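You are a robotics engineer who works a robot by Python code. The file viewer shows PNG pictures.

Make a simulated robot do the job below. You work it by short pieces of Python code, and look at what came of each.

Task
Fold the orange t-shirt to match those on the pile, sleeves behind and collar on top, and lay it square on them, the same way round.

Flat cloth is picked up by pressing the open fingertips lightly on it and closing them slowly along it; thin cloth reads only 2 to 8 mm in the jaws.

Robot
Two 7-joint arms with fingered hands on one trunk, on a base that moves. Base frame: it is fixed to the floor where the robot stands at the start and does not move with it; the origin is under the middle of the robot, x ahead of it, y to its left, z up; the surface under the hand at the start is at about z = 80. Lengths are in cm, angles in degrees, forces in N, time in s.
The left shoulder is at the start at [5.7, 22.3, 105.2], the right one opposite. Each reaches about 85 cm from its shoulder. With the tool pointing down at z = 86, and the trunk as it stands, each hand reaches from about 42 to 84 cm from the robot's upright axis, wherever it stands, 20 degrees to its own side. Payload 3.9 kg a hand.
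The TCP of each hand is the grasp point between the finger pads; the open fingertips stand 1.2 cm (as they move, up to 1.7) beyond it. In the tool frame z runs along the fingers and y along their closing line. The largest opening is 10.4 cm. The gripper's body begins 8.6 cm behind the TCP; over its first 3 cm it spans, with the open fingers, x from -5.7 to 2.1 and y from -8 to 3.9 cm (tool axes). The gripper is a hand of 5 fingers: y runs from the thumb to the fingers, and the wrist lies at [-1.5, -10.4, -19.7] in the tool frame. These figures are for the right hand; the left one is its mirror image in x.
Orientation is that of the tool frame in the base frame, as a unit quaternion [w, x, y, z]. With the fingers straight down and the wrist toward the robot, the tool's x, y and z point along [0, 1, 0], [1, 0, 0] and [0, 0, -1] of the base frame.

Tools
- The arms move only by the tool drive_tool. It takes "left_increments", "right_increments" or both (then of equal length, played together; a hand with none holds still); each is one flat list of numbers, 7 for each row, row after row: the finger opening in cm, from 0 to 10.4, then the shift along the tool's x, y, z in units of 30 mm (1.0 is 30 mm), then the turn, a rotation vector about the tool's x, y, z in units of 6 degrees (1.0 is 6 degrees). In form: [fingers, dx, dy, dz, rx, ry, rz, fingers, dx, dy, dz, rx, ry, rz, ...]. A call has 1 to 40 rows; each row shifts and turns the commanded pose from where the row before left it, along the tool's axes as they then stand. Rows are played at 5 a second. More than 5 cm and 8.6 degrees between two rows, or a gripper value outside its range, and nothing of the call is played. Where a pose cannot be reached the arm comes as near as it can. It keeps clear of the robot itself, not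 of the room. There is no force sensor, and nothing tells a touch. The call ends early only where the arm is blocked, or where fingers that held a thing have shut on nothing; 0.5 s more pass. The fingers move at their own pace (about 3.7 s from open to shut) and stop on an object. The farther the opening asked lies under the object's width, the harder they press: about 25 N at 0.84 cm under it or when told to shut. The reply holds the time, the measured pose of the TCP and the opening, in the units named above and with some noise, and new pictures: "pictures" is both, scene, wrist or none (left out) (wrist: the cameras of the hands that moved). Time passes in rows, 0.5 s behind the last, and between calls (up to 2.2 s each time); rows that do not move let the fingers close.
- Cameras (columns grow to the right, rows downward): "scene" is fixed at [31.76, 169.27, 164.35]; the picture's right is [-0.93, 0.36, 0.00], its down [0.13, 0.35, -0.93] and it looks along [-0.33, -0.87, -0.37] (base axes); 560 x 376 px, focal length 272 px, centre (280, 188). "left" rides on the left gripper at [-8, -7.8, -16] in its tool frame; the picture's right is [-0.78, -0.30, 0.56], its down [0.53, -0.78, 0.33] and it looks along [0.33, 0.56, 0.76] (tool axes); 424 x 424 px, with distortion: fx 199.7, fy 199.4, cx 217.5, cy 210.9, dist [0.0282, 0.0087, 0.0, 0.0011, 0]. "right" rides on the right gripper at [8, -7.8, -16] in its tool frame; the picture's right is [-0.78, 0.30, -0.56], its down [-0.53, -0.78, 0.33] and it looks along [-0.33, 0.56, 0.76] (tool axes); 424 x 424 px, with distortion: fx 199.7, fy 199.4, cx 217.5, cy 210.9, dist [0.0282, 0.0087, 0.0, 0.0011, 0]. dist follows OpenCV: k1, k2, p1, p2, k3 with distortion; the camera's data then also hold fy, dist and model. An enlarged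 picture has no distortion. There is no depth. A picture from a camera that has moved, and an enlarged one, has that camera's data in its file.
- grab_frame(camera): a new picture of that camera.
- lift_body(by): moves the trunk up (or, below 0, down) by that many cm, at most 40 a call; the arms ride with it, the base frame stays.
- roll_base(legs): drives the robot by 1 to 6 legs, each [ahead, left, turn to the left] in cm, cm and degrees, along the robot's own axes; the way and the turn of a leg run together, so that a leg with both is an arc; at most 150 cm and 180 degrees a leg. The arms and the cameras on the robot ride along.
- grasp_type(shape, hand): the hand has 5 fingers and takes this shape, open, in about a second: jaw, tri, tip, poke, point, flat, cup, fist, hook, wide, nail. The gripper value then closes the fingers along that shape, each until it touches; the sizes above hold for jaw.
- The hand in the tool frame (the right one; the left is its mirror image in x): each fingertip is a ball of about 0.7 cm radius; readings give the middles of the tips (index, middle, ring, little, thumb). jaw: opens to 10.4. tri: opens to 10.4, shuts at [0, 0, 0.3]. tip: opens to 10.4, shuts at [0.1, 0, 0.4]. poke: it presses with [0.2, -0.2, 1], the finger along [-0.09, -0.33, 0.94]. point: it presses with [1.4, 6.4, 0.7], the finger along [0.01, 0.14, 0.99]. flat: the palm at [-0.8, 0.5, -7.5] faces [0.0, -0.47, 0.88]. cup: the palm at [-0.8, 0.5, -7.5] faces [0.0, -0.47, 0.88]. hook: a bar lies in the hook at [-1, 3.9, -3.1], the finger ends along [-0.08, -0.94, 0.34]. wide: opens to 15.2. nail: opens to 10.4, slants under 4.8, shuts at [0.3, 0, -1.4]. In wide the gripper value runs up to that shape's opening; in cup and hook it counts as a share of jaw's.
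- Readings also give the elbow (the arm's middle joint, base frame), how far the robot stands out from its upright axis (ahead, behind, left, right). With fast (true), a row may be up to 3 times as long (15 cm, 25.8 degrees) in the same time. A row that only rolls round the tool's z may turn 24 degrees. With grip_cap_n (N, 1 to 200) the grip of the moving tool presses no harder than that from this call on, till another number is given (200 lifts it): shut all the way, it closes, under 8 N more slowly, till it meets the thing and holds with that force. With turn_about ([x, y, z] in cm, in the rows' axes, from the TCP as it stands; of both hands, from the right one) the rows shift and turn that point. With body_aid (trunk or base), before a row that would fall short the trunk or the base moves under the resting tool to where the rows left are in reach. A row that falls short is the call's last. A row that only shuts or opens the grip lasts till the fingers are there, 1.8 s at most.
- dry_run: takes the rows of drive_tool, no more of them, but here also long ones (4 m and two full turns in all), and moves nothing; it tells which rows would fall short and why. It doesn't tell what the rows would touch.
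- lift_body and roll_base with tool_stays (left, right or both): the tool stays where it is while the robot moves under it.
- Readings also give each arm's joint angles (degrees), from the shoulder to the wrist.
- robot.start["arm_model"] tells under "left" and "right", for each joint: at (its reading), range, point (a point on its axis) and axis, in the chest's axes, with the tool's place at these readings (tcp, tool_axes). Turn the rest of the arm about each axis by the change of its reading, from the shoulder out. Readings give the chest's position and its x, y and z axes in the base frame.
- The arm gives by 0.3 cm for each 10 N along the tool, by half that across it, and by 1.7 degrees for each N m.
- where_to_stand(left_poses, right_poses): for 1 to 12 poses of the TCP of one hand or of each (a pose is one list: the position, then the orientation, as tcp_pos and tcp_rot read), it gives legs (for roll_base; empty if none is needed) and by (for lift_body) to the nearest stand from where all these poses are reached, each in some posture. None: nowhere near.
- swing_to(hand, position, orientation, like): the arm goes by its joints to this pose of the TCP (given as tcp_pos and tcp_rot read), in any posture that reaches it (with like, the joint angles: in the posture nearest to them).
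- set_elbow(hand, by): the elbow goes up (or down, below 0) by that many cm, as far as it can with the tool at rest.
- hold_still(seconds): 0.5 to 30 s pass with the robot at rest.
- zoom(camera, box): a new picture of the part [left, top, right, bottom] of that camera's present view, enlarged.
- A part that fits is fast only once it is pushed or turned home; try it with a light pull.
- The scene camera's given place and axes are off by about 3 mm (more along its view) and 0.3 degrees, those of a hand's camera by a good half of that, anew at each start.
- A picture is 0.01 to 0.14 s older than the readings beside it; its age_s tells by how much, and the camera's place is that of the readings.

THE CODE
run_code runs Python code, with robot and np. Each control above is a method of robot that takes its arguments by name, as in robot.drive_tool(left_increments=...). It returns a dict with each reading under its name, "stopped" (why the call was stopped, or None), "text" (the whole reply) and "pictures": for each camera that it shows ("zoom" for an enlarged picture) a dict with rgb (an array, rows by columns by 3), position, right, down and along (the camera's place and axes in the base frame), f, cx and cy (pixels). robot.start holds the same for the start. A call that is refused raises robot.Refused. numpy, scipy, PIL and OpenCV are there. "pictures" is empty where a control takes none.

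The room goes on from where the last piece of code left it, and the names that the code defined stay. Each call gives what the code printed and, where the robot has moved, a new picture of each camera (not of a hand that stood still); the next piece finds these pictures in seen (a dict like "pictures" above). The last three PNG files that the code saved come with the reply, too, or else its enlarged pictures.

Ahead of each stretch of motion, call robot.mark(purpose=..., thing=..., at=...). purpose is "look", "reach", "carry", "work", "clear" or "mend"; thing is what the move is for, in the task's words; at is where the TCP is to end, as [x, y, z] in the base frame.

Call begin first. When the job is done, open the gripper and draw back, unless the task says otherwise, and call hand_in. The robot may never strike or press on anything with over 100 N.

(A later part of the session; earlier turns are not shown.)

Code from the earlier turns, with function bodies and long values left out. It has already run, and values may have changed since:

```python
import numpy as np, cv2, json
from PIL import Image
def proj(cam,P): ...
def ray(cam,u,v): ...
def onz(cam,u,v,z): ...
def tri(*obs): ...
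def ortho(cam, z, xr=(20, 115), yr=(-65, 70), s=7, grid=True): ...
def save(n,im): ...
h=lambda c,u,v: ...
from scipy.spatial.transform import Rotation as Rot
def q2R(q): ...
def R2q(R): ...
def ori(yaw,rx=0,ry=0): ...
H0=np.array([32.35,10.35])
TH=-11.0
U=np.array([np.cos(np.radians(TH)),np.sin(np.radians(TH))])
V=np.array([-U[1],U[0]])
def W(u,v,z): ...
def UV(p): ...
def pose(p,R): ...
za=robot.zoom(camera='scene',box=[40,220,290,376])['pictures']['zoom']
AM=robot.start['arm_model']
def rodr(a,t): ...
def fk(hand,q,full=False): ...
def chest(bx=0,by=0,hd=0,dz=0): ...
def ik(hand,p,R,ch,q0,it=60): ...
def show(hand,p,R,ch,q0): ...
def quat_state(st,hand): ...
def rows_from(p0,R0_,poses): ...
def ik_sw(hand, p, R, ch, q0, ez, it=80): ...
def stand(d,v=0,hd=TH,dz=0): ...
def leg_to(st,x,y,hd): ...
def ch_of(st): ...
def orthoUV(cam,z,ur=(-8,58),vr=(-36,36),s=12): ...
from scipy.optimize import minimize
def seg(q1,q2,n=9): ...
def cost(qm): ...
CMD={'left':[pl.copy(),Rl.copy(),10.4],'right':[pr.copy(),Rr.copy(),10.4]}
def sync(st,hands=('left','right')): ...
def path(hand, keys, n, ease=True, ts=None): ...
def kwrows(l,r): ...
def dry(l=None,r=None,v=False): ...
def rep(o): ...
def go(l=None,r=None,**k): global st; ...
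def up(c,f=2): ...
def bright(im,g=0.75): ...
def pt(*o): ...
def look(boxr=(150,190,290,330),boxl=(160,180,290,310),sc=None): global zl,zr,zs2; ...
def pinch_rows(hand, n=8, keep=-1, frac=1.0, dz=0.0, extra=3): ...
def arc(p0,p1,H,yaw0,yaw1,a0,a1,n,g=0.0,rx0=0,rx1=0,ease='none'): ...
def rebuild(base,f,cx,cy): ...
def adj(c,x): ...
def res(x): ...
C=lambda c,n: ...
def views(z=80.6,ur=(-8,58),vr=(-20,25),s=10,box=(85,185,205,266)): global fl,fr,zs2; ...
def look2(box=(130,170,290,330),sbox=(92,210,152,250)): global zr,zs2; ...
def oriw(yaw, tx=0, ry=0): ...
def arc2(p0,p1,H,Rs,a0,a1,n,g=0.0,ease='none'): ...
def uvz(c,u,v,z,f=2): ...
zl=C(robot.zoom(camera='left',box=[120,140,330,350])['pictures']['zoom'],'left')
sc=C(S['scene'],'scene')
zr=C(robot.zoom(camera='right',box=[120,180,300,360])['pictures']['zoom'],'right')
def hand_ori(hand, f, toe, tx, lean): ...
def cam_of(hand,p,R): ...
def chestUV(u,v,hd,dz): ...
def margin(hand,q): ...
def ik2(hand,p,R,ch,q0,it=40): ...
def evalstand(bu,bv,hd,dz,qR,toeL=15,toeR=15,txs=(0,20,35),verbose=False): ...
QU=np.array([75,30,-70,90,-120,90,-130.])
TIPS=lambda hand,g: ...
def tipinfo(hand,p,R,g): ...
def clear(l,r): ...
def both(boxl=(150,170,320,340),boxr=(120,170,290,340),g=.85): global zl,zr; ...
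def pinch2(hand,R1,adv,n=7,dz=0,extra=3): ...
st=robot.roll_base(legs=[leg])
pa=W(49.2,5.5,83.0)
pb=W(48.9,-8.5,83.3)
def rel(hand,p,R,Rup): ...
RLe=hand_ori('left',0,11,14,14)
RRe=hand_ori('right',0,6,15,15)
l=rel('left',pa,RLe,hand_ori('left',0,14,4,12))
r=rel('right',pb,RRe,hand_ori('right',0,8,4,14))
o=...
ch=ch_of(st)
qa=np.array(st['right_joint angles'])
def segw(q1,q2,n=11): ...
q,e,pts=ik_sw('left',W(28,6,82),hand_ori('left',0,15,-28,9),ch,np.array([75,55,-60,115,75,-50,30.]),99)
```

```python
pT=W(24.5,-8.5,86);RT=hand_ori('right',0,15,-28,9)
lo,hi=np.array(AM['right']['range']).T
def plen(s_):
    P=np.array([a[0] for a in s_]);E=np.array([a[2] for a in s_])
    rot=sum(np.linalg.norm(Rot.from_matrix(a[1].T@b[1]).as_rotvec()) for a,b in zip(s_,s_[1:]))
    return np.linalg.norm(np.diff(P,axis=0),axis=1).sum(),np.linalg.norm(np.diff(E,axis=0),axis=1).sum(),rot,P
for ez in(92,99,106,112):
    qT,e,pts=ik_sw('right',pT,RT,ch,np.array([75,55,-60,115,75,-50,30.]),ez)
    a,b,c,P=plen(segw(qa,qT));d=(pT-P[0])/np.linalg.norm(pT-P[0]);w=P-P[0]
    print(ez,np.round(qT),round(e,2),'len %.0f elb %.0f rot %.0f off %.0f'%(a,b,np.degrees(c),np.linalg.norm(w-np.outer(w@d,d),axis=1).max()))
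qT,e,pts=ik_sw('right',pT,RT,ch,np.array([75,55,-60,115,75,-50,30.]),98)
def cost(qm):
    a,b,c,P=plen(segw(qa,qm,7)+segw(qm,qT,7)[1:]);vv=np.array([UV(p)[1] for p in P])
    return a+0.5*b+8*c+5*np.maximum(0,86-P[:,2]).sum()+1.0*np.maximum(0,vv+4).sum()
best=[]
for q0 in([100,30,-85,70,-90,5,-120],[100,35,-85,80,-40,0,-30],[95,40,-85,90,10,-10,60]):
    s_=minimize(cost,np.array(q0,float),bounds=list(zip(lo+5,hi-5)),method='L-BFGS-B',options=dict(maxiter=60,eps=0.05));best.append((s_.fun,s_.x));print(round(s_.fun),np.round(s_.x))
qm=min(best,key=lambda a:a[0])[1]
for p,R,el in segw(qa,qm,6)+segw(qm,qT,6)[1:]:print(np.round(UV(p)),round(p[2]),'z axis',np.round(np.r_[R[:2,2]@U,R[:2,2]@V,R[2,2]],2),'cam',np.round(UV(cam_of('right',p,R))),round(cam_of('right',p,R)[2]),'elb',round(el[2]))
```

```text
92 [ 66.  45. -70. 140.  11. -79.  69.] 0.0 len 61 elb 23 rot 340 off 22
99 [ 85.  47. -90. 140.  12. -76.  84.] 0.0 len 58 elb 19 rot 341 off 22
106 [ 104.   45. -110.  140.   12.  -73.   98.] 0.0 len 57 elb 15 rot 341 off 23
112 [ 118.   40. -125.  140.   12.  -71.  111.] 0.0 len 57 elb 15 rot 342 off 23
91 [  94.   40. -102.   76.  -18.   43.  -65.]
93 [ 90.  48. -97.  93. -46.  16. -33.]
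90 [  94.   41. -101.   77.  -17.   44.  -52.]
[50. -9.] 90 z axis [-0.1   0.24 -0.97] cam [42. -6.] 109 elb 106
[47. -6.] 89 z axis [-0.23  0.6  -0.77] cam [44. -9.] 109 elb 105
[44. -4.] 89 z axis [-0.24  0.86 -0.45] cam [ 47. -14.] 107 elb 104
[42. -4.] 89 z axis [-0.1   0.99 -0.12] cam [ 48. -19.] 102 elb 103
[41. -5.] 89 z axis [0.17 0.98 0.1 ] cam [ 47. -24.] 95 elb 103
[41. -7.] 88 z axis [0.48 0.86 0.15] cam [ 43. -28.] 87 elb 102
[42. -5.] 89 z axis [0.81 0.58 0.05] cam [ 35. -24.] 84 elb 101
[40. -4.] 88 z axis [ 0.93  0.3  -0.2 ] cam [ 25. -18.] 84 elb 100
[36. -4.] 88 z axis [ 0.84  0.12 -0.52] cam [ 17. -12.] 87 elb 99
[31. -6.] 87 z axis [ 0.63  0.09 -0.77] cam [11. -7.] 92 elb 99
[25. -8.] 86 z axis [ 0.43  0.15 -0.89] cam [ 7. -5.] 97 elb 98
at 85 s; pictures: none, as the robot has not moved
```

```python
def evalstand2(bu,bv,hd,dz,toeL,toeR,txs,lean=12,verbose=False):
    ch=chestUV(bu,bv,hd,dz);m=[]
    for hand,uu,q,toe in(('left',5.0,np.array([70,40,-50,100,50,-90,70.]),toeL),('right',19.6,QU,toeR)):
        for (vv,zz),tx in zip(((-44,109),(-28,103),(-22.5,88)),txs):
            q,e,pts=ik2(hand,W(uu,vv,zz),hand_ori(hand,90,toe,tx,lean),ch,q,25)
            m.append(round(margin(hand,q)) if e<0.3 else -round(e)-1)
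            if verbose: print(hand,np.round(q),round(e,1),'elb',np.round(UV(pts[3])),round(pts[3][2]))
    return m
for toeL,toeR in((15,10),(22,0),(28,-8)):
    g=np.linalg.norm(cam_of('left',W(0,7.3,81),hand_ori('left',0,toeL,0,12))-cam_of('right',W(0,-7.3,81),hand_ori('right',0,toeR,0,12)))
    out=[]
    for bu,bv in((-24,-48),(-26,-54),(-27,-60),(-27,-66),(-25,-72),(-21,-78),(-15,-83),(-6,-86)):
      for hd in(33,41,49,57,65,73,81):
        if abs(np.degrees(np.arctan2(-33-bv,12-bu))-hd)>35:continue
        m=evalstand2(bu,bv,hd,0,toeL,toeR,(-10,10,30));out.append((min(m),bu,bv,hd,m))
    out.sort(key=lambda a:-a[0]);print(toeL,toeR,'cam dist %.1f'%g)
    for a in out[:5]:print('  ',a)
for toeR in(10,0,-8):
  for tx in(-15,-28):
    q,e,pts=ik_sw('right',W(28,-8.5,82),hand_ori('right',0,toeR,tx,9),ch,np.array([90,40,-90,130,-140,70,-90.]),100);print(toeR,tx,np.round(q),round(e,2),round(pts[3][2]))
```

```text
15 10 cam dist 9.1
   (-3, -24, -48, 41, [3, 25, 18, -2, -1, -3])
   (-4, -26, -54, 49, [5, 29, 33, -2, -2, -4])
   (-4, -27, -66, 73, [3, 16, 19, -4, -2, -4])
   (-4, -25, -72, 81, [5, 11, 6, -2, 0, -4])
   (-4, -6, -86, 81, [24, 34, 25, 25, 15, -4])
22 0 cam dist 8.8
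   (4, -24, -48, 41, [5, 25, 16, 4, 9, 6])
   (4, -25, -72, 81, [7, 13, 8, 8, 12, 4])
   (4, -6, -86, 81, [24, 33, 24, 23, 24, 4])
   (3, -26, -54, 49, [7, 31, 31, 4, 8, 3])
   (3, -27, -66, 73, [5, 19, 21, 3, 9, 3])
28 -8 cam dist 8.9
   (15, -6, -86, 81, [24, 33, 23, 21, 25, 15])
   (10, -27, -60, 57, [11, 35, 44, 11, 16, 10])
   (9, -24, -48, 33, [9, 18, 9, 9, 13, 10])
   (9, -26, -54, 49, [9, 32, 31, 9, 16, 12])
   (9, -27, -66, 65, [13, 30, 34, 14, 16, 9])
10 -15 [  88.   44.  -92.  127. -153.   70.  -95.] 0.0 100
10 -28 [ 120.   30. -131.  130. -164.   69.  -59.] 1.82 114
0 -15 [  89.   41.  -93.  128. -155.   79.  -84.] 0.0 100
0 -28 [ 130.   12. -147.  131. -164.   75.  -27.] 0.67 120
-8 -15 [  90.   38.  -95.  128. -156.   86.  -75.] 0.0 100
-8 -28 [ 121.   19. -138.  131. -164.   84.  -32.] 0.04 115
at 85 s; pictures: none, as the robot has not moved
```

```python
def evalstand3(bu,bv,hd,dz,toeL,toeR,txs,lean=12,verbose=False):
    ch=chestUV(bu,bv,hd,dz);m=[]
    for hand,uu,q,toe in(('left',5.0,np.array([70,40,-50,100,50,-90,70.]),toeL),('right',19.6,QU,toeR)):
        for (vv,zz),tx in zip(((-47,112),(-30,102),(-22.5,88)),txs):
            q,e,pts=ik2(hand,W(uu,vv,zz),hand_ori(hand,90,toe,tx,lean),ch,q,25)
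            m.append(round(margin(hand,q)) if e<0.3 else -round(e)-1)
            if verbose: print(hand,np.round(q),round(e,1),'elb',np.round(UV(pts[3])),round(pts[3][2]))
    return m
for toeL,toeR in((28,-8),(32,-12)):
  for txs in((-12,10,28),(-25,5,28)):
    out=[]
    for bu,bv in((-29,-50),(-31,-58),(-31,-65),(-29,-72),(-25,-79),(-19,-86),(-10,-90)):
      for hd in(41,49,57,65,73,81):
        if abs(np.degrees(np.arctan2(-33-bv,12-bu))-hd)>35:continue
        m=evalstand3(bu,bv,hd,0,toeL,toeR,txs);out.append((min(m),bu,bv,hd,m))
    out.sort(key=lambda a:-a[0]);print(toeL,toeR,txs)
    for a in out[:4]:print('  ',a)
evalstand3(-31,-65,62,0,30,-10,(-20,8,28),verbose=True)
zf=C(robot.zoom(camera='scene',box=[170,225,250,300])['pictures']['zoom'],'scene');save('a.png',bright(up(zf),.7))
print(UV(onz(C(za,'scene'),742/2,278/2,0)),UV(onz(C(za,'scene'),700/2,711/2,0)))
```

```text
28 -8 (-12, 10, 28)
   (3, -31, -65, 65, [3, 22, 27, 4, 10, 3])
   (3, -29, -72, 73, [6, 17, 14, 11, 13, 3])
   (1, -29, -50, 41, [1, 31, 26, 2, 8, 5])
   (0, -31, -58, 49, [5, 34, 45, 4, 7, 0])
28 -8 (-25, 5, 28)
   (3, -29, -72, 73, [3, 17, 14, 5, 13, 3])
   (-2, -31, -65, 57, [4, 30, 39, -2, 8, -2])
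   (-2, -31, -65, 65, [-2, 21, 27, -2, 10, 3])
   (-3, -29, -72, 65, [9, 27, 29, 7, 11, -3])
32 -12 (-12, 10, 28)
   (7, -29, -72, 73, [7, 18, 15, 16, 17, 8])
   (5, -31, -58, 49, [7, 36, 45, 8, 11, 5])
   (4, -31, -65, 65, [4, 23, 28, 9, 15, 8])
   (2, -29, -50, 41, [2, 31, 26, 5, 12, 10])
32 -12 (-25, 5, 28)
   (4, -29, -72, 73, [4, 18, 15, 10, 18, 8])
   (2, -31, -65, 57, [5, 31, 40, 3, 12, 2])
   (1, -29, -72, 65, [10, 28, 29, 13, 16, 1])
   (0, -31, -65, 65, [0, 22, 28, 2, 15, 8])
left [152. -20. -82.  84.  87. -94. 103.] 0.0 elb [-28. -40.] 129
left [125.   2. -90.  86.  87. -75.  92.] 0.0 elb [-34. -24.] 120
left [104.   9. -93.  74.  92. -63.  75.] 0.0 elb [-35. -19.] 108
right [  93.   96.  -42.  112.  -63.   70. -170.] 0.0 elb [ 19. -87.] 107
right [ 100.   54.  -58.   88.  -90.   91. -160.] 0.0 elb [ 24. -64.] 106
right [  98.   34.  -77.   59.  -93.   90. -169.] 0.0 elb [ 19. -53.] 105
[  0.72 -61.16] [-0.28 32.78]
at 85 s; pictures: a.png
```

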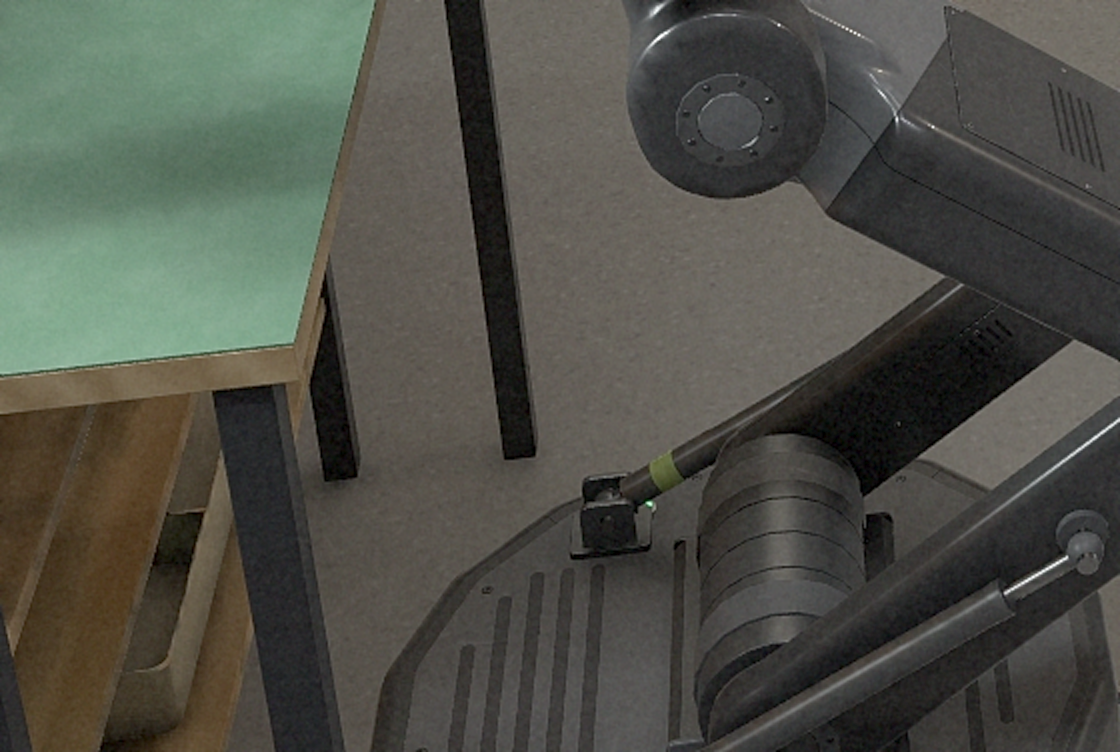

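```python
for px in((318,203),(350,244),(417,336),(293,186),(150,192)):print(px,UV(onz(sc,*px,0)))
for px in((312,150),(441,253)):print('white top',px,UV(onz(sc,*px,76)))
print('2nd leg',UV(onz(zf,341/2,480/2,0)),'1st leg',UV(onz(zf,520/2,458/2,0)))
for bu,bv,hd in((9,-90,90),(5,-90,85),(0,-91,82),(-8,-90,78),(12,-90,93)):
    print(bu,bv,hd,[evalstand3(bu,bv,hd,0,tl,tr,(-10,8,22)) for tl,tr in((15,10),(20,4))])
evalstand3(7,-90,88,0,20,4,(-10,8,22),verbose=True)
```

```text
(318, 203) [-148.34 -186.05]
(350, 244) [-149.93  -77.86]
(417, 336) [-148.36   37.69]
(293, 186) [-127.95 -259.32]
(150, 192) [ 102.11 -275.42]
white top (312, 150) [-139.25 -196.56]
white top (441, 253) [-140.57   47.63]
2nd leg [ 16.29 -60.15] 1st leg [  0.31 -60.37]
9 -90 90 [[24, 33, 28, 23, 32, 14], [24, 32, 23, 22, 33, 22]]
5 -90 85 [[23, 34, 34, 24, 29, 3], [24, 34, 33, 23, 31, 12]]
0 -91 82 [[23, 35, 29, 24, 20, -6], [24, 35, 26, 24, 27, -2]]
-8 -90 78 [[23, 37, 24, 25, 8, -9], [24, 36, 24, 24, 16, -6]]
12 -90 93 [[24, 32, 20, 22, 33, 19], [24, 31, 5, 22, 34, 27]]
left [120.  34. -63. 116.  83. -91.  68.] 0.0 elb [-31. -57.] 116
left [107.  24. -70.  75.  84. -82.  40.] 0.0 elb [-25. -53.] 110
left [ 98.   5. -73.  30.  89. -79.  13.] 0.0 elb [-15. -51.] 105
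right [ 122.   46.  -65.  121.  -96.   92. -107.] 0.0 elb [ 53. -64.] 115
right [ 110.   31.  -75.   80.  -97.   83. -132.] 0.0 elb [ 46. -57.] 111
right [ 100.   13.  -79.   40.  -93.   79. -154.] 0.0 elb [ 36. -53.] 106
at 85 s; pictures: none, as the robot has not moved
```

```python
RLg=hand_ori('left',0,17,-15,9);RRg=hand_ori('right',0,7,-15,10)
l=path('left',[(W(37,6,89),hand_ori('left',0,16,-7,10),3.8),(W(28.3,6.2,85.6),RLg,4.2)],11)
r=path('right',[(W(37,-8.4,89),hand_ori('right',0,7,-7,12),3.8),(W(28.3,-8.3,85.6),RRg,4.2)],11)
clear(l,r);o=dry(l+[(W(28.3,6.2,81.6),RLg,4),(W(30,6.2,81.6),hand_ori('left',0,17,-19,9),0)],r+[(W(28.3,-8.3,81.6),RRg,4),(W(30,-8.3,81.6),hand_ori('right',0,7,-19,10),0)])
if 'every row' in o['text']:
    robot.mark(purpose='reach',thing='folded end of the orange t-shirt',at=[float(a) for a in W(28.3,6.2,81.8)])
    o=go(l,r);both(boxl=(150,100,390,340),boxr=(50,100,290,340));views(z=81.2,ur=(18,56),vr=(-16,14),s=14,box=(85,195,165,249))
```

```text
least gap between hands 2.4 at row 11
left_increments max step 4.0 cm 4.0 deg
right_increments max step 4.0 cm 4.0 deg
every row is in reach
t 87.5 stopped None chest [12.82, 13.39, 105.7] base [10.97, 14.04, -11.1]
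left uv [28.27  6.17] z 85.73 err [-0.03 -0.03  0.13] rot err 0.5 open 4.14 elb [48.6, 51.0, 99.5] q [ 86.  44. -80. 127.  36. -70.  71.]
    tips [[-0.61, 2.75, 0.36], [1.2, 2.85, 0.44], [2.82, 2.82, 0.04], [4.13, 3.12, -1.22], [0.0, -2.91, 0.29]]
right uv [28.28 -8.25] z 85.70 err [-0.01  0.05  0.1 ] rot err 0.3 open 4.03 elb [32.6, -34.9, 103.6] q [  96.   44.  -94.  128. -147.   71.  -91.]
    tips [[0.57, 2.78, 0.48], [-1.16, 2.84, 0.38], [-2.78, 2.78, 0.07], [-4.25, 2.95, -1.2], [-0.08, -2.82, 0.29]]
at 88 s; pictures: scene, right, left, a.png, c.png, b.png
```

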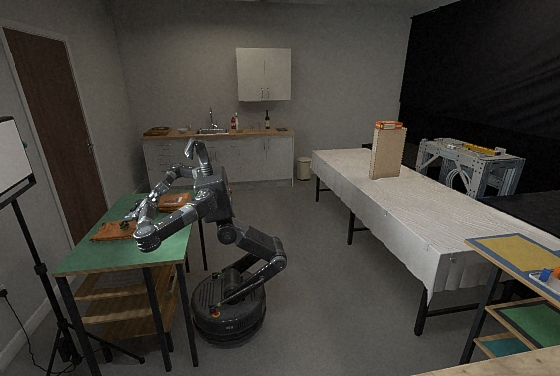

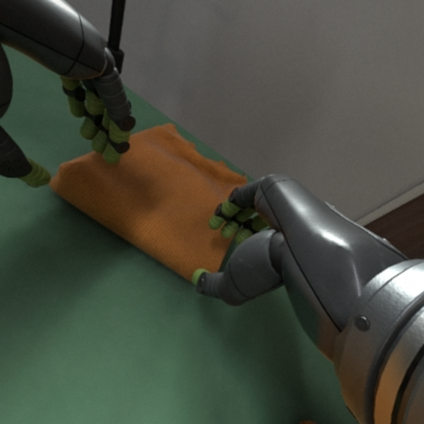

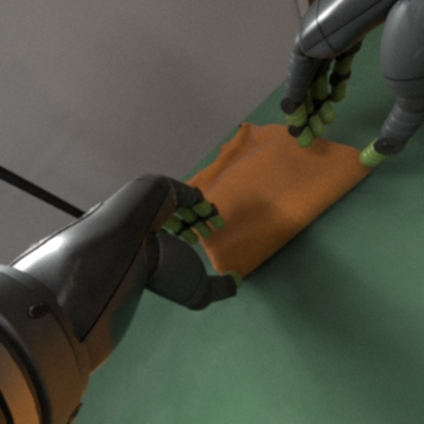

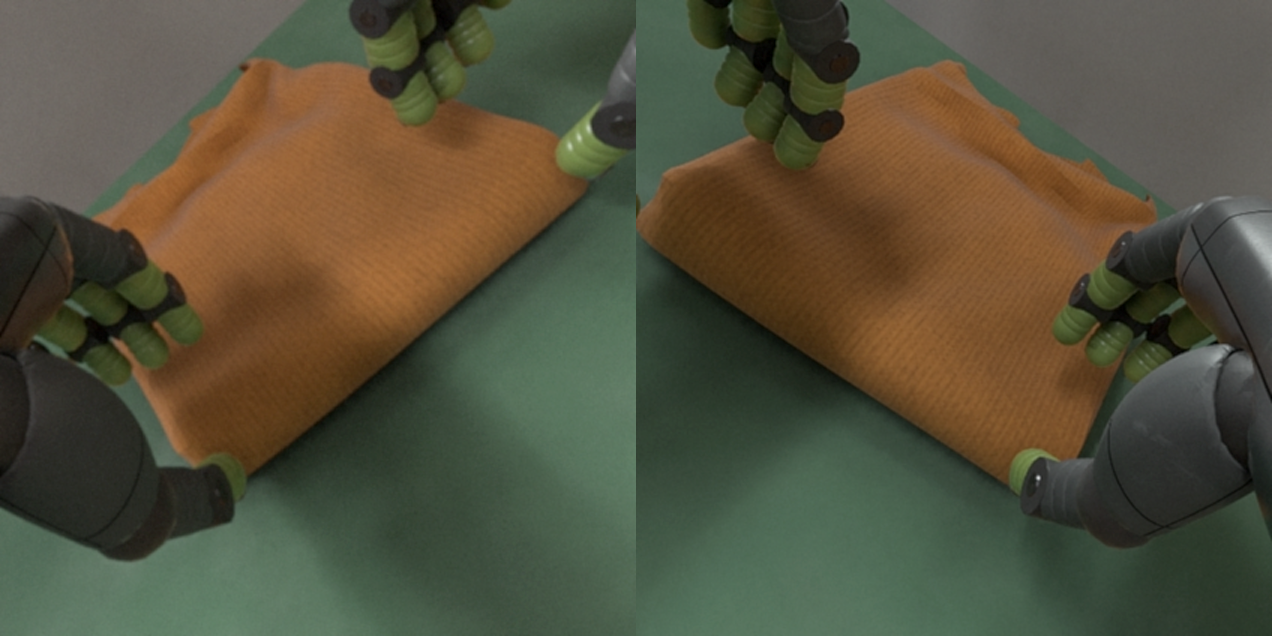

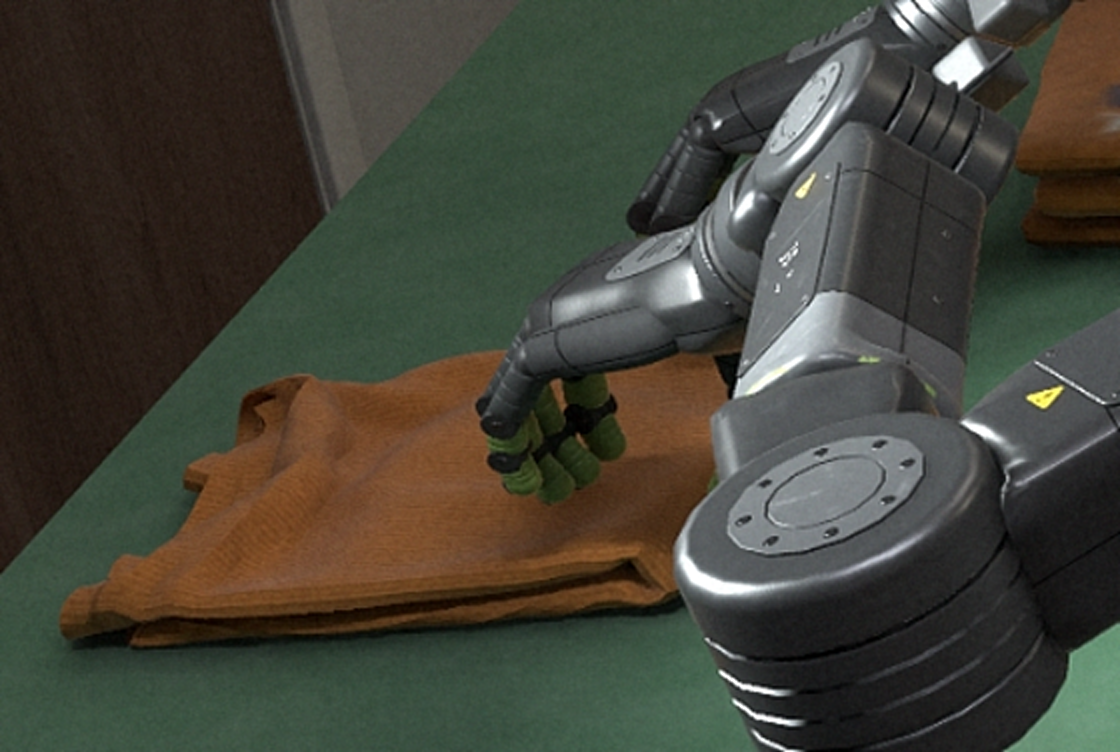

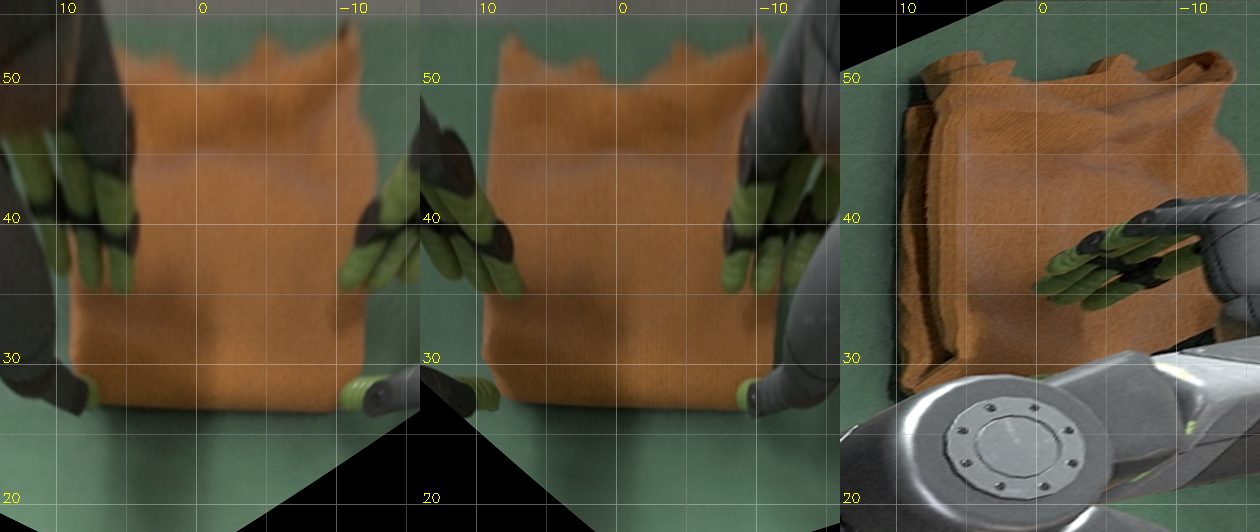

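```python
RLg=hand_ori('left',0,17,-17,9);RRg=hand_ori('right',0,7,-17,10)
l=path('left',[(W(28.3,5.95,81.55),RLg,4.2)],6);r=path('right',[(W(27.9,-8.2,81.55),RRg,4.2)],6)
clear(l,r);o=dry(l,r)
if 'every row' in o['text']:
    o=go(l,r,grip_cap_n=20);both()
```

```text
least gap between hands 2.0 at row 6
left_increments max step 0.9 cm 0.4 deg
right_increments max step 0.9 cm 0.4 deg
every row is in reach
t 89.2 stopped None chest [12.66, 13.43, 105.68] base [10.97, 14.04, -11.0]
left uv [28.2   5.92] z 82.00 err [-0.11 -0.01  0.45] rot err 0.4 open 4.22 elb [48.1, 51.1, 97.3] q [ 81.  44. -84. 126.  27. -67.  74.]
    tips [[-0.61, 2.75, 0.36], [1.2, 2.85, 0.44], [2.82, 2.82, 0.04], [4.13, 3.12, -1.22], [-0.05, -2.8, 0.31]]
right uv [27.81 -8.11] z 81.96 err [-0.07  0.1   0.41] rot err 0.2 open 4.11 elb [32.6, -34.6, 101.0] q [  91.   43.  -96.  128. -157.   71.  -88.]
    tips [[0.57, 2.78, 0.48], [-1.16, 2.84, 0.38], [-2.78, 2.78, 0.07], [-4.25, 2.95, -1.2], [-0.08, -2.82, 0.29]]
at 89 s; pictures: scene, right, left, a.png
```

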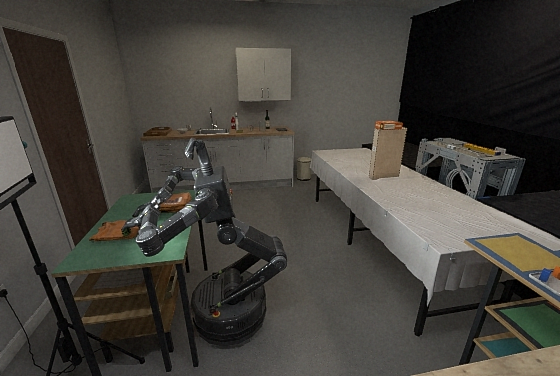

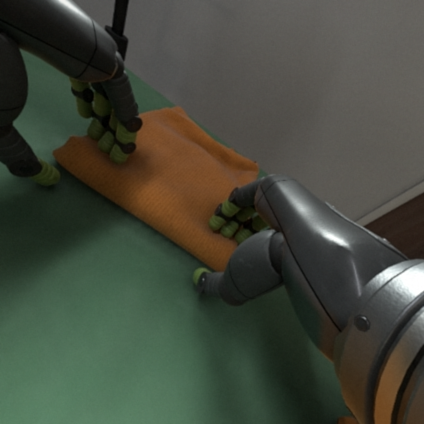

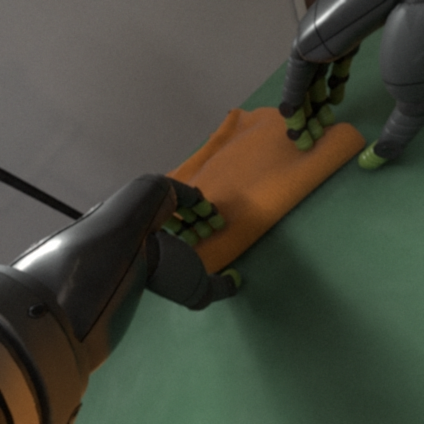

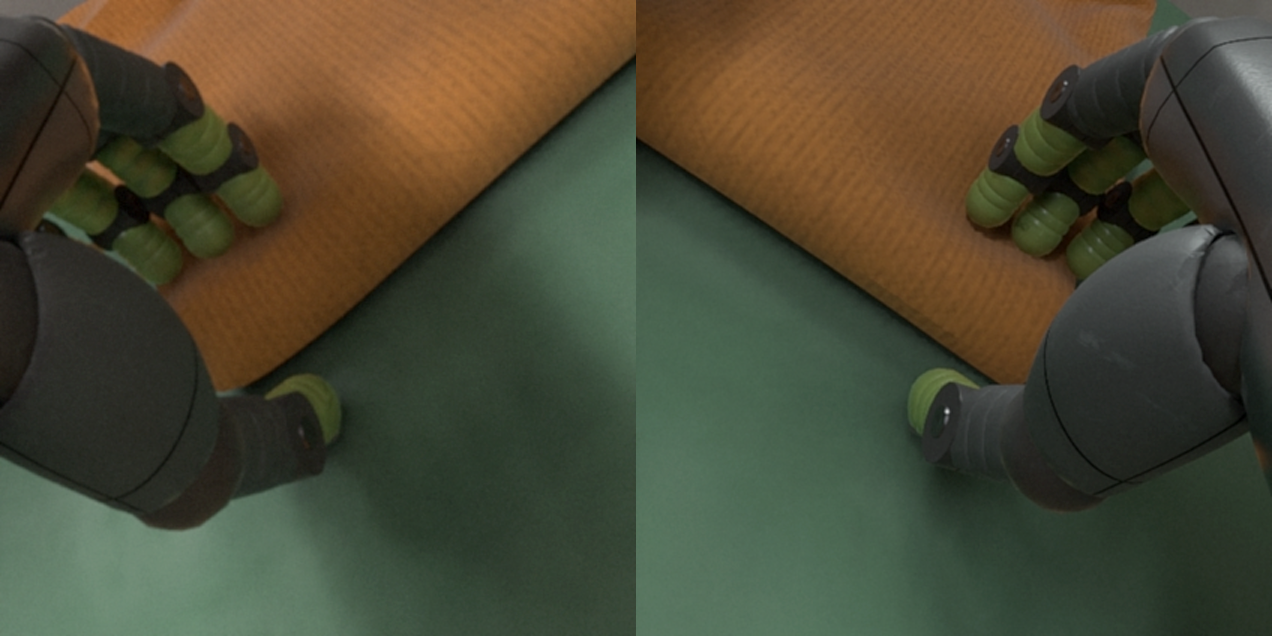

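```python
robot.mark(purpose='carry',thing='folded orange t-shirt to the pile',at=[float(a) for a in W(5,-22.5,88)])
def pinch3(hand,adv,gs=(3.7,3.2,2.7,2.2,1.7,1.2,0.6,0,0,0,0)):
    p,R,g=CMD[hand];d=R[:,1].copy();d[2]=0;d/=np.linalg.norm(d)
    return [(p+d*adv*min(1,(g-gi)/(g-1.2)),R,gi) for gi in gs]
o=go(pinch3('left',1.35),pinch3('right',1.35))
both()
save('b.png',np.array(Image.open('a.png')))
if min(o['left_opening'],o['right_opening'])>0.6:
    ul,ur=UV(CMD['left'][0]),UV(CMD['right'][0]);print(ul,ur)
    l=path('left',[(W(ul[0]+0.8,ul[1]+0.3,88.5),hand_ori('left',0,17,-15,9),0)],6)
    r=path('right',[(W(ur[0]+0.8,ur[1]-0.3,88.5),hand_ori('right',0,7,-15,10),0)],6)
    o=go(l,r);both(boxl=(150,100,390,340),boxr=(50,100,290,340))
    zs2=C(robot.zoom(camera='scene',box=[85,195,165,249])['pictures']['zoom'],'scene');save('c.png',up(zs2))
```

```text
t 92.4 stopped None chest [12.79, 13.4, 105.65] base [10.97, 14.04, -11.0]
left uv [29.56  5.44] z 81.84 err [-0.04 -0.09  0.29] rot err 0.3 open 0.96 elb [48.5, 50.4, 97.1] q [ 81.  43. -84. 124.  27. -66.  73.]
    tips [[-0.63, 1.33, 0.32], [1.08, 1.24, 0.49], [2.81, 0.8, 0.05], [4.27, 0.88, -1.15], [-0.29, -0.38, 0.0]]
right uv [29.28 -7.96] z 81.76 err [0.05 0.06 0.21] rot err 0.3 open 1.11 elb [32.9, -34.3, 101.0] q [  91.   42.  -96.  126. -156.   69.  -89.]
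    tips [[0.74, 1.3, 0.35], [-1.04, 1.26, 0.26], [-2.68, 0.88, 0.07], [-4.3, 1.08, -1.15], [0.28, -0.38, -0.05]]
[29.59  5.54] [29.24 -8.03]
t 95.0 stopped None chest [12.91, 13.38, 105.55] base [10.97, 14.04, -11.1]
left uv [30.39  5.77] z 88.62 err [-0.01 -0.06  0.12] rot err 0.2 open 0.96 elb [49.6, 50.1, 101.4] q [ 91.  43. -80. 123.  43. -70.  68.]
    tips [[-0.63, 1.33, 0.32], [1.08, 1.24, 0.49], [2.76, 0.84, 0.04], [4.33, 0.76, -1.18], [-0.29, -0.38, 0.0]]
right uv [30.1  -8.27] z 88.75 err [0.07 0.05 0.25] rot err 0.2 open 0.67 elb [33.0, -34.7, 105.5] q [ 101.   43.  -92.  125. -140.   71.  -94.]
    tips [[0.68, 1.21, 0.39], [-1.11, 1.19, 0.34], [-2.69, 0.63, -0.01], [-4.22, 0.81, -1.13], [0.35, -0.44, -0.03]]
at 96 s; pictures: scene, right, left, b.png, a.png, c.png
```

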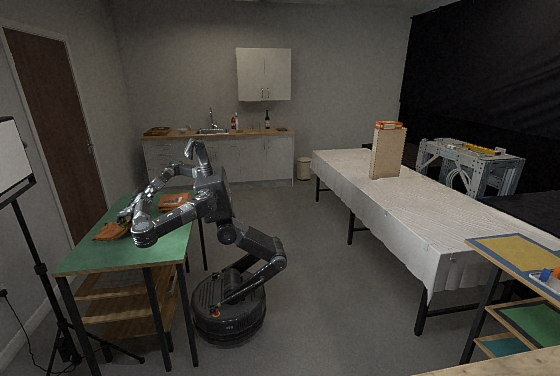

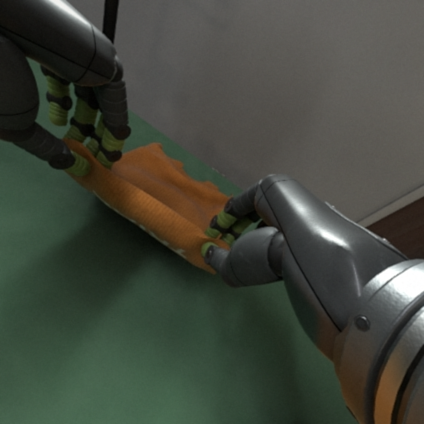

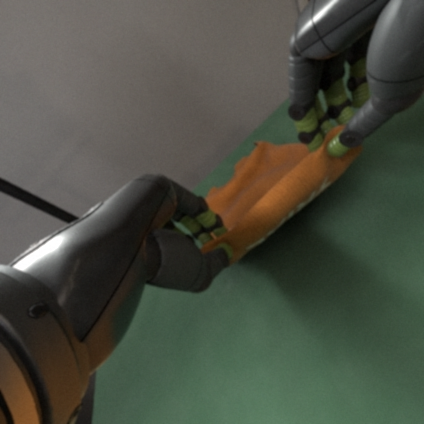

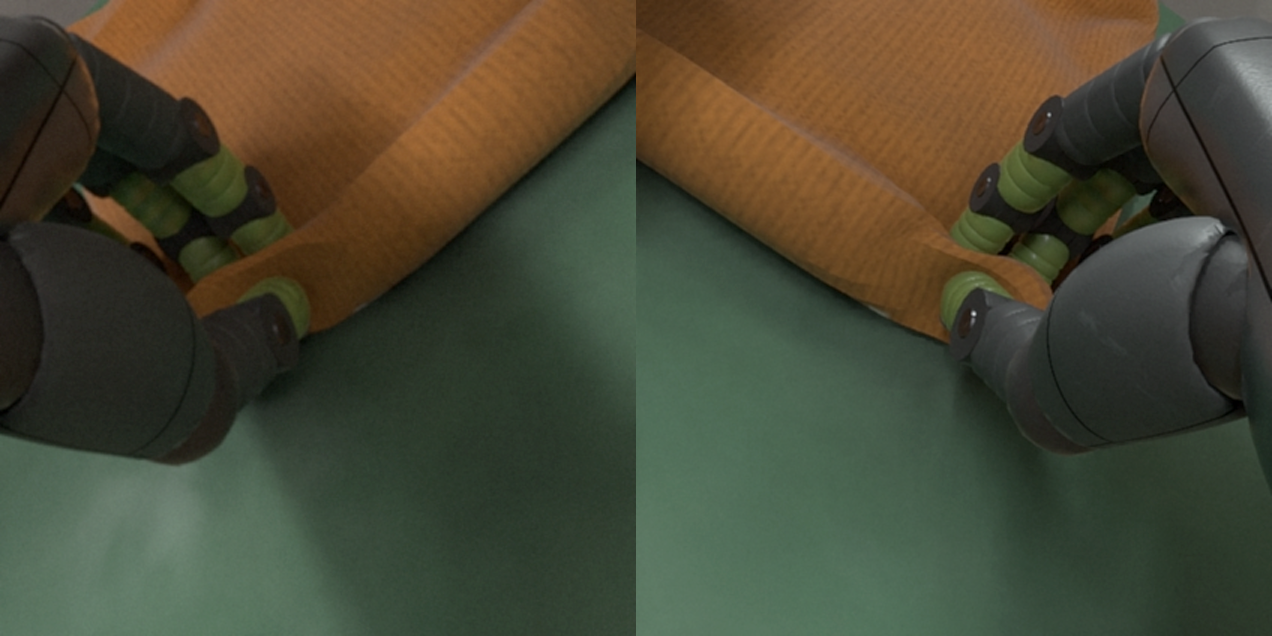

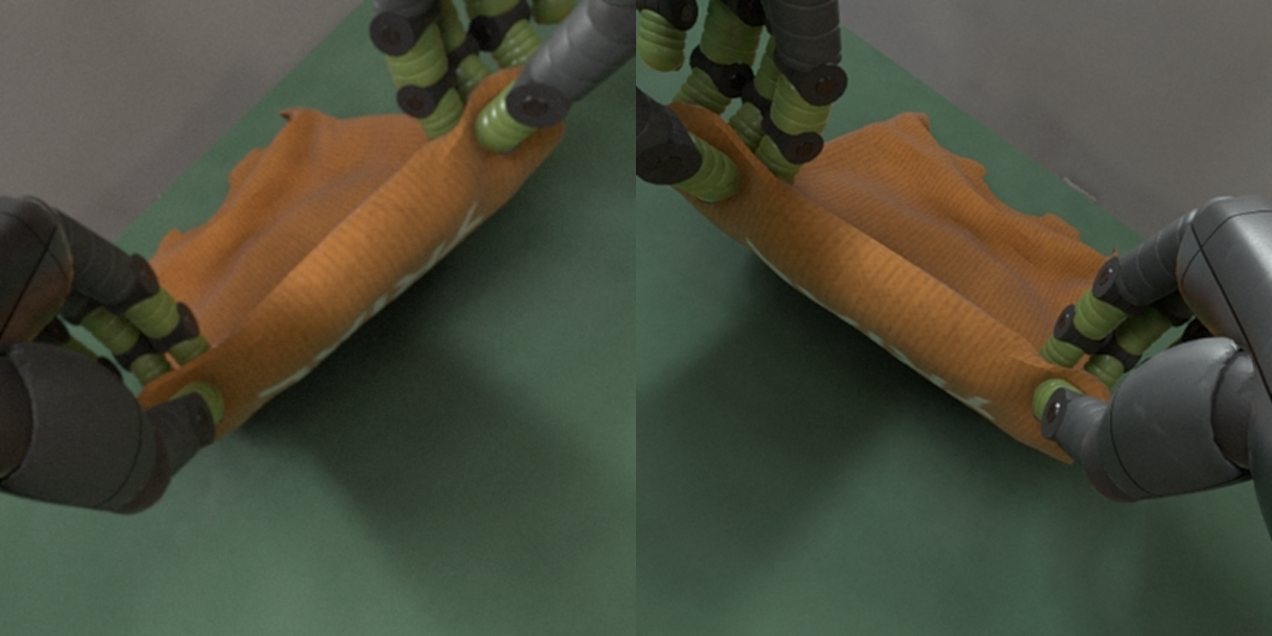

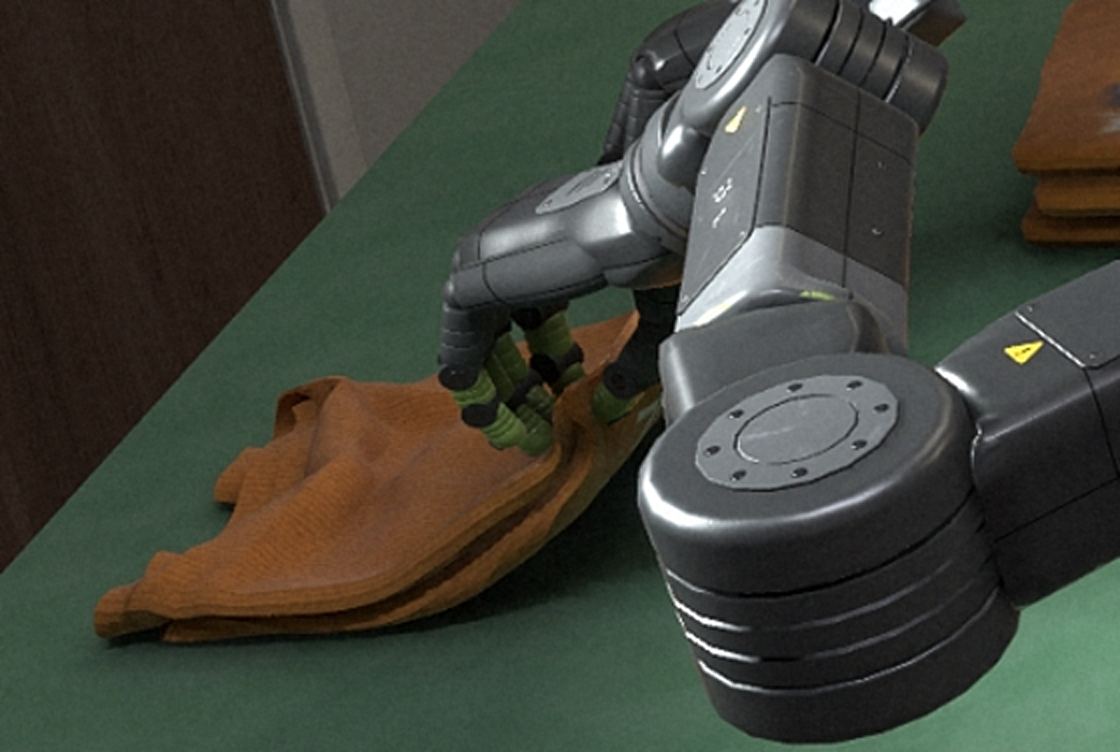

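```python
c_=C(za,'scene')
for px in((737,330),(1047,340)):
    o_,d_=ray(c_,px[0]/2,px[1]/2);n=np.array([d_[1],-d_[0]])/np.linalg.norm(d_[:2]);print('base radius',abs((np.array([-.36,-.24])-o_[:2])@n))
RLc=hand_ori('left',0,19,-10,10);RRc=hand_ori('right',0,5,-10,12)
l=path('left',[(W(31,5.9,98),hand_ori('left',0,17,-12,9),0),(W(28.5,6.3,106.5),hand_ori('left',0,18,-10,10),0),(W(22.2,6.7,112),RLc,0)],20)
r=path('right',[(W(30.8,-8.4,98),hand_ori('right',0,7,-12,10),0),(W(28.4,-8.0,106.5),hand_ori('right',0,6,-10,11),0),(W(22.1,-7.6,112),RRc,0)],20)
clear(l,r);o=dry(l,r)
if 'every row' in o['text']:
    o=go(l,r);both(boxl=(150,100,424,374),boxr=(10,100,290,380))
    zs2=C(robot.zoom(camera='scene',box=[85,160,215,248])['pictures']['zoom'],'scene');save('c.png',up(zs2))
```

```text
base radius 25.837518078923388
base radius 26.389474007544266
least gap between hands 2.1 at row 1
left_increments max step 1.8 cm 0.5 deg
right_increments max step 1.8 cm 0.5 deg
every row is in reach
t 100.2 stopped None chest [12.73, 13.41, 105.87] base [10.97, 14.04, -11.1]
left uv [22.21  6.66] z 112.13 err [-0.   -0.04  0.13] rot err 0.1 open 0.89 elb [48.7, 48.9, 114.7] q [118.  40. -61. 116.  84. -91.  61.]
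    tips [[-0.63, 1.33, 0.32], [1.19, 1.24, 0.37], [2.69, 0.73, 0.01], [4.33, 0.76, -1.18], [-0.29, -0.38, 0.0]]
right uv [22.17 -7.49] z 112.23 err [0.09 0.1  0.23] rot err 0.4 open 0.59 elb [31.1, -32.4, 118.7] q [ 128.   39.  -72.  118.  -97.   90. -101.]
    tips [[0.58, 1.31, 0.38], [-1.07, 1.11, 0.42], [-2.69, 0.5, 0.11], [-4.23, 0.7, -1.24], [0.34, -0.25, 0.07]]
at 101 s; pictures: scene, right, left, a.png, c.png
```

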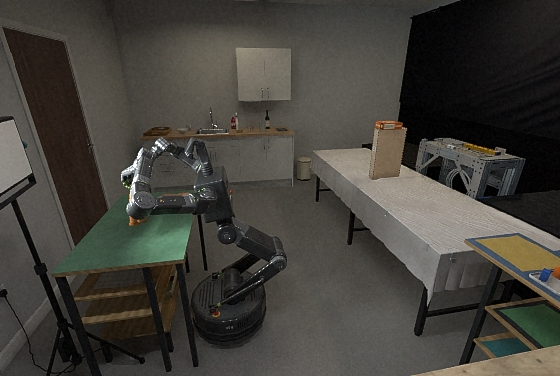

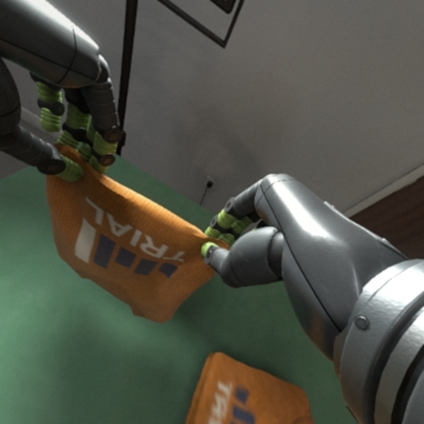

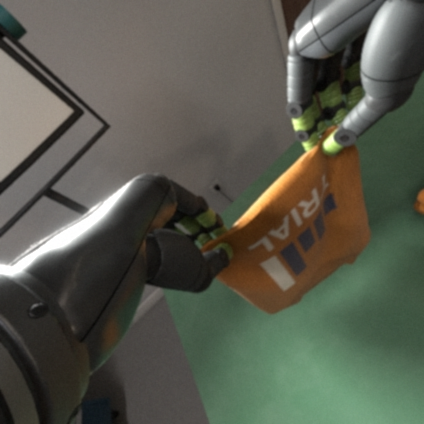

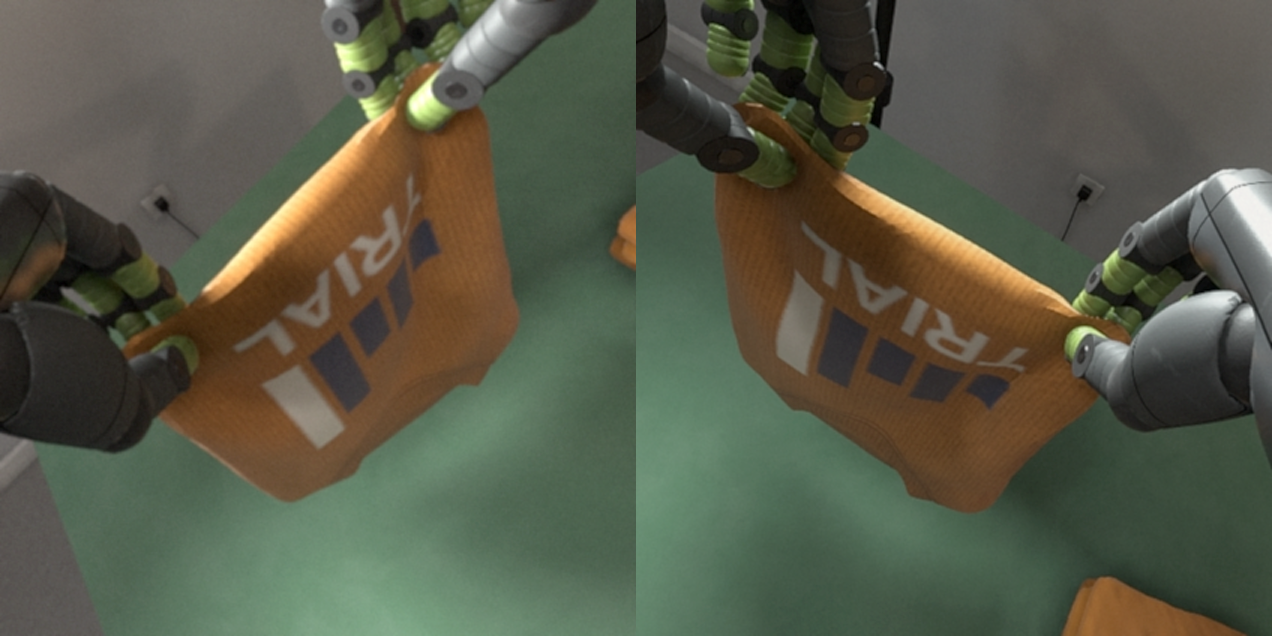

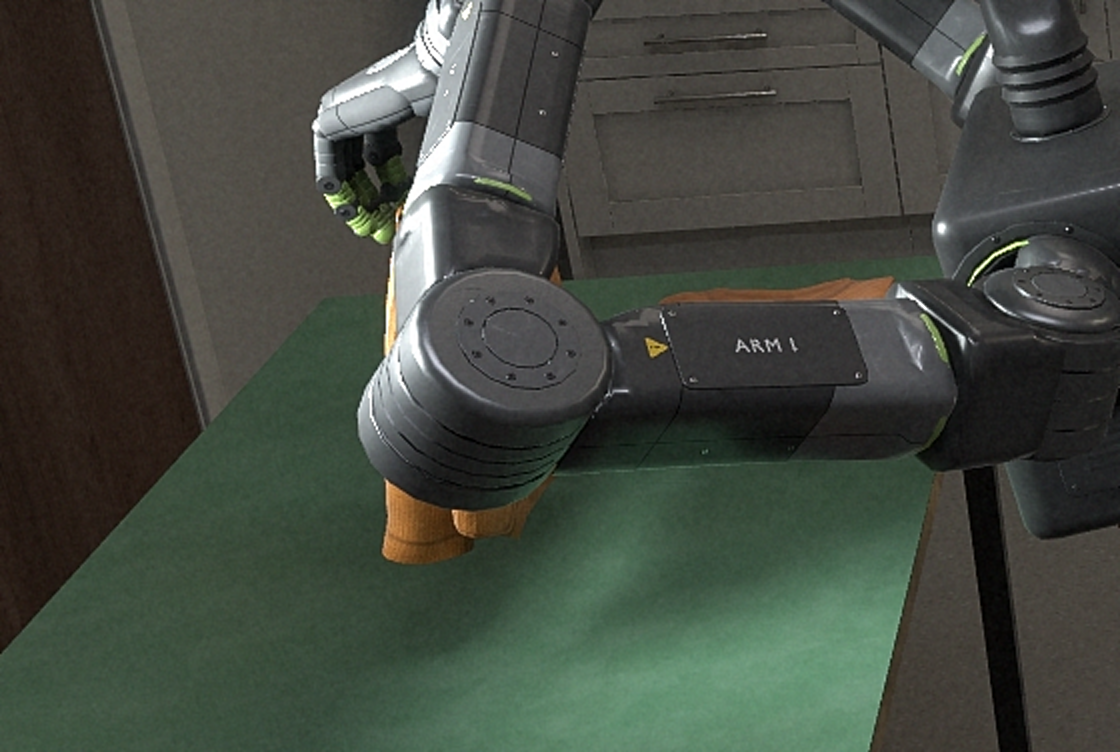

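```python
k=lambda c,u,v:(c,u/1.5,v/1.5)
pt(k(zl,356,474),k(zr,159,408));pt(k(zl,480,386),k(zr,274,495));pt(k(zl,238,350),k(zr,166,224))
o_,d_=ray(zs2,410/2,563/2)
for vv in(8,5):
    t=((H0+vv*V)-o_[:2])@V/(d_[:2]@V);p=o_+t*d_;print('hem bottom',UV(p),p[2])
def sim_legs(st,legs):
    x,y,hh=st['robot x, y, heading'];out=[]
    for a,b,t in legs:
        for i in range(40):
            hm=np.radians(hh+t/80);x+=(a*np.cos(hm)-b*np.sin(hm))/40;y+=(a*np.sin(hm)+b*np.cos(hm))/40;hh+=t/40;out.append((*UV([x,y]),hh-TH))
    return np.array(out)
A=W(-36,-63,0);B=W(8.5,-91.8,0)
leg1=leg_to(st,A[0],A[1],TH+3);leg2=leg_to({'robot x, y, heading':[A[0],A[1],TH+3]},B[0],B[1],TH+90)
tr=sim_legs(st,[leg1,leg2]);print(leg1,leg2,tr[-1])
for L in((0.3,-61.7),(16.3,-61.7)):print('gap to leg',np.min(np.linalg.norm(tr[:,:2]-L,axis=1))-26.2-2)
print('axis to table corner',np.min(np.linalg.norm(tr[:,:2]-(-3,-63.5),axis=1)))
```

```text
uv [20.61  5.13] z 88.61 [0.12, 0.12]
uv [18.81 -5.06] z 90.14 [0.09, 0.09]
uv [20.92  4.64] z 110.71 [0.09, 0.09]
hem bottom [27.27  8.  ] 88.25913255892351
hem bottom [28.45  5.  ] 86.71412906147081
[-15.888698246583385, -62.1681874900427, 3.0999999999999996] [10.74379761091229, -57.46766874444585, 87.0] [  8.5 -91.8  90. ]
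gap to leg 2.4767526918029397
gap to leg 2.895220453545246
axis to table corner 27.98214274222122
at 101 s; pictures: none, as the robot has not moved
```

```python
A=W(-38,-62,0);B=W(9,-92.3,0)
leg1=leg_to(st,A[0],A[1],TH+3);leg2=leg_to({'robot x, y, heading':[A[0],A[1],TH+3]},B[0],B[1],TH+90)
tr=sim_legs(st,[leg1,leg2])
for L in((0.3,-61.7),(16.3,-61.7)):print('gap to leg',np.min(np.linalg.norm(tr[:,:2]-L,axis=1))-26.2-2)
robot.mark(purpose='carry',thing='folded orange t-shirt to the pile',at=[float(a) for a in W(2,-48,112)])
st=robot.roll_base(legs=[leg1,leg2]);sync(st)
for hd in('left','right'):CMD[hd][0][2]-=0.15
rep(st);print(st['text'][:200]);print(UV(st['robot x, y, heading']))
both(boxl=(100,60,424,384),boxr=(0,60,324,384))
zs2=C(robot.zoom(camera='scene',box=[130,145,230,212])['pictures']['zoom'],'scene');save('c.png',up(zs2))
```

```text
gap to leg 3.0344276137452475
gap to leg 3.2598229378955494
t 108.2 stopped None chest [23.55, -81.07, 105.87] base [23.61, -82.55, 77.2]
left uv [  2.54 -49.18] z 112.13 err [0.   0.   0.15] rot err 0.0 open 0.89 elb [-10.9, -44.1, 114.7] q [118.  40. -61. 116.  84. -91.  61.]
    tips [[-0.63, 1.33, 0.32], [1.2, 1.34, 0.45], [2.7, 0.83, 0.03], [4.33, 0.76, -1.18], [-0.02, -0.36, 0.0]]
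right uv [ 16.72 -49.64] z 112.17 err [0.   0.   0.15] rot err 0.0 open 0.55 elb [70.0, -64.0, 118.6] q [ 128.   39.  -72.  118.  -97.   90. -101.]
    tips [[0.58, 1.31, 0.38], [-1.06, 0.91, 0.24], [-2.69, 0.5, 0.11], [-4.23, 0.7, -1.24], [0.48, -0.31, 0.16]]
time_s: 108.2
left_tcp_pos: [25.46, -38.41, 112.13]
left_tcp_rot: [0.079, 0.276, 0.956, 0.063]
left_opening: 0.89
left_shape: jaw
left_fingertips: [[-0.63, 1.33, 0.32], [1.2, 1.34, 0.45], [2.7, 0.83, 
[  9.15 -92.86]
at 109 s; pictures: scene, right, left, a.png, c.png
```

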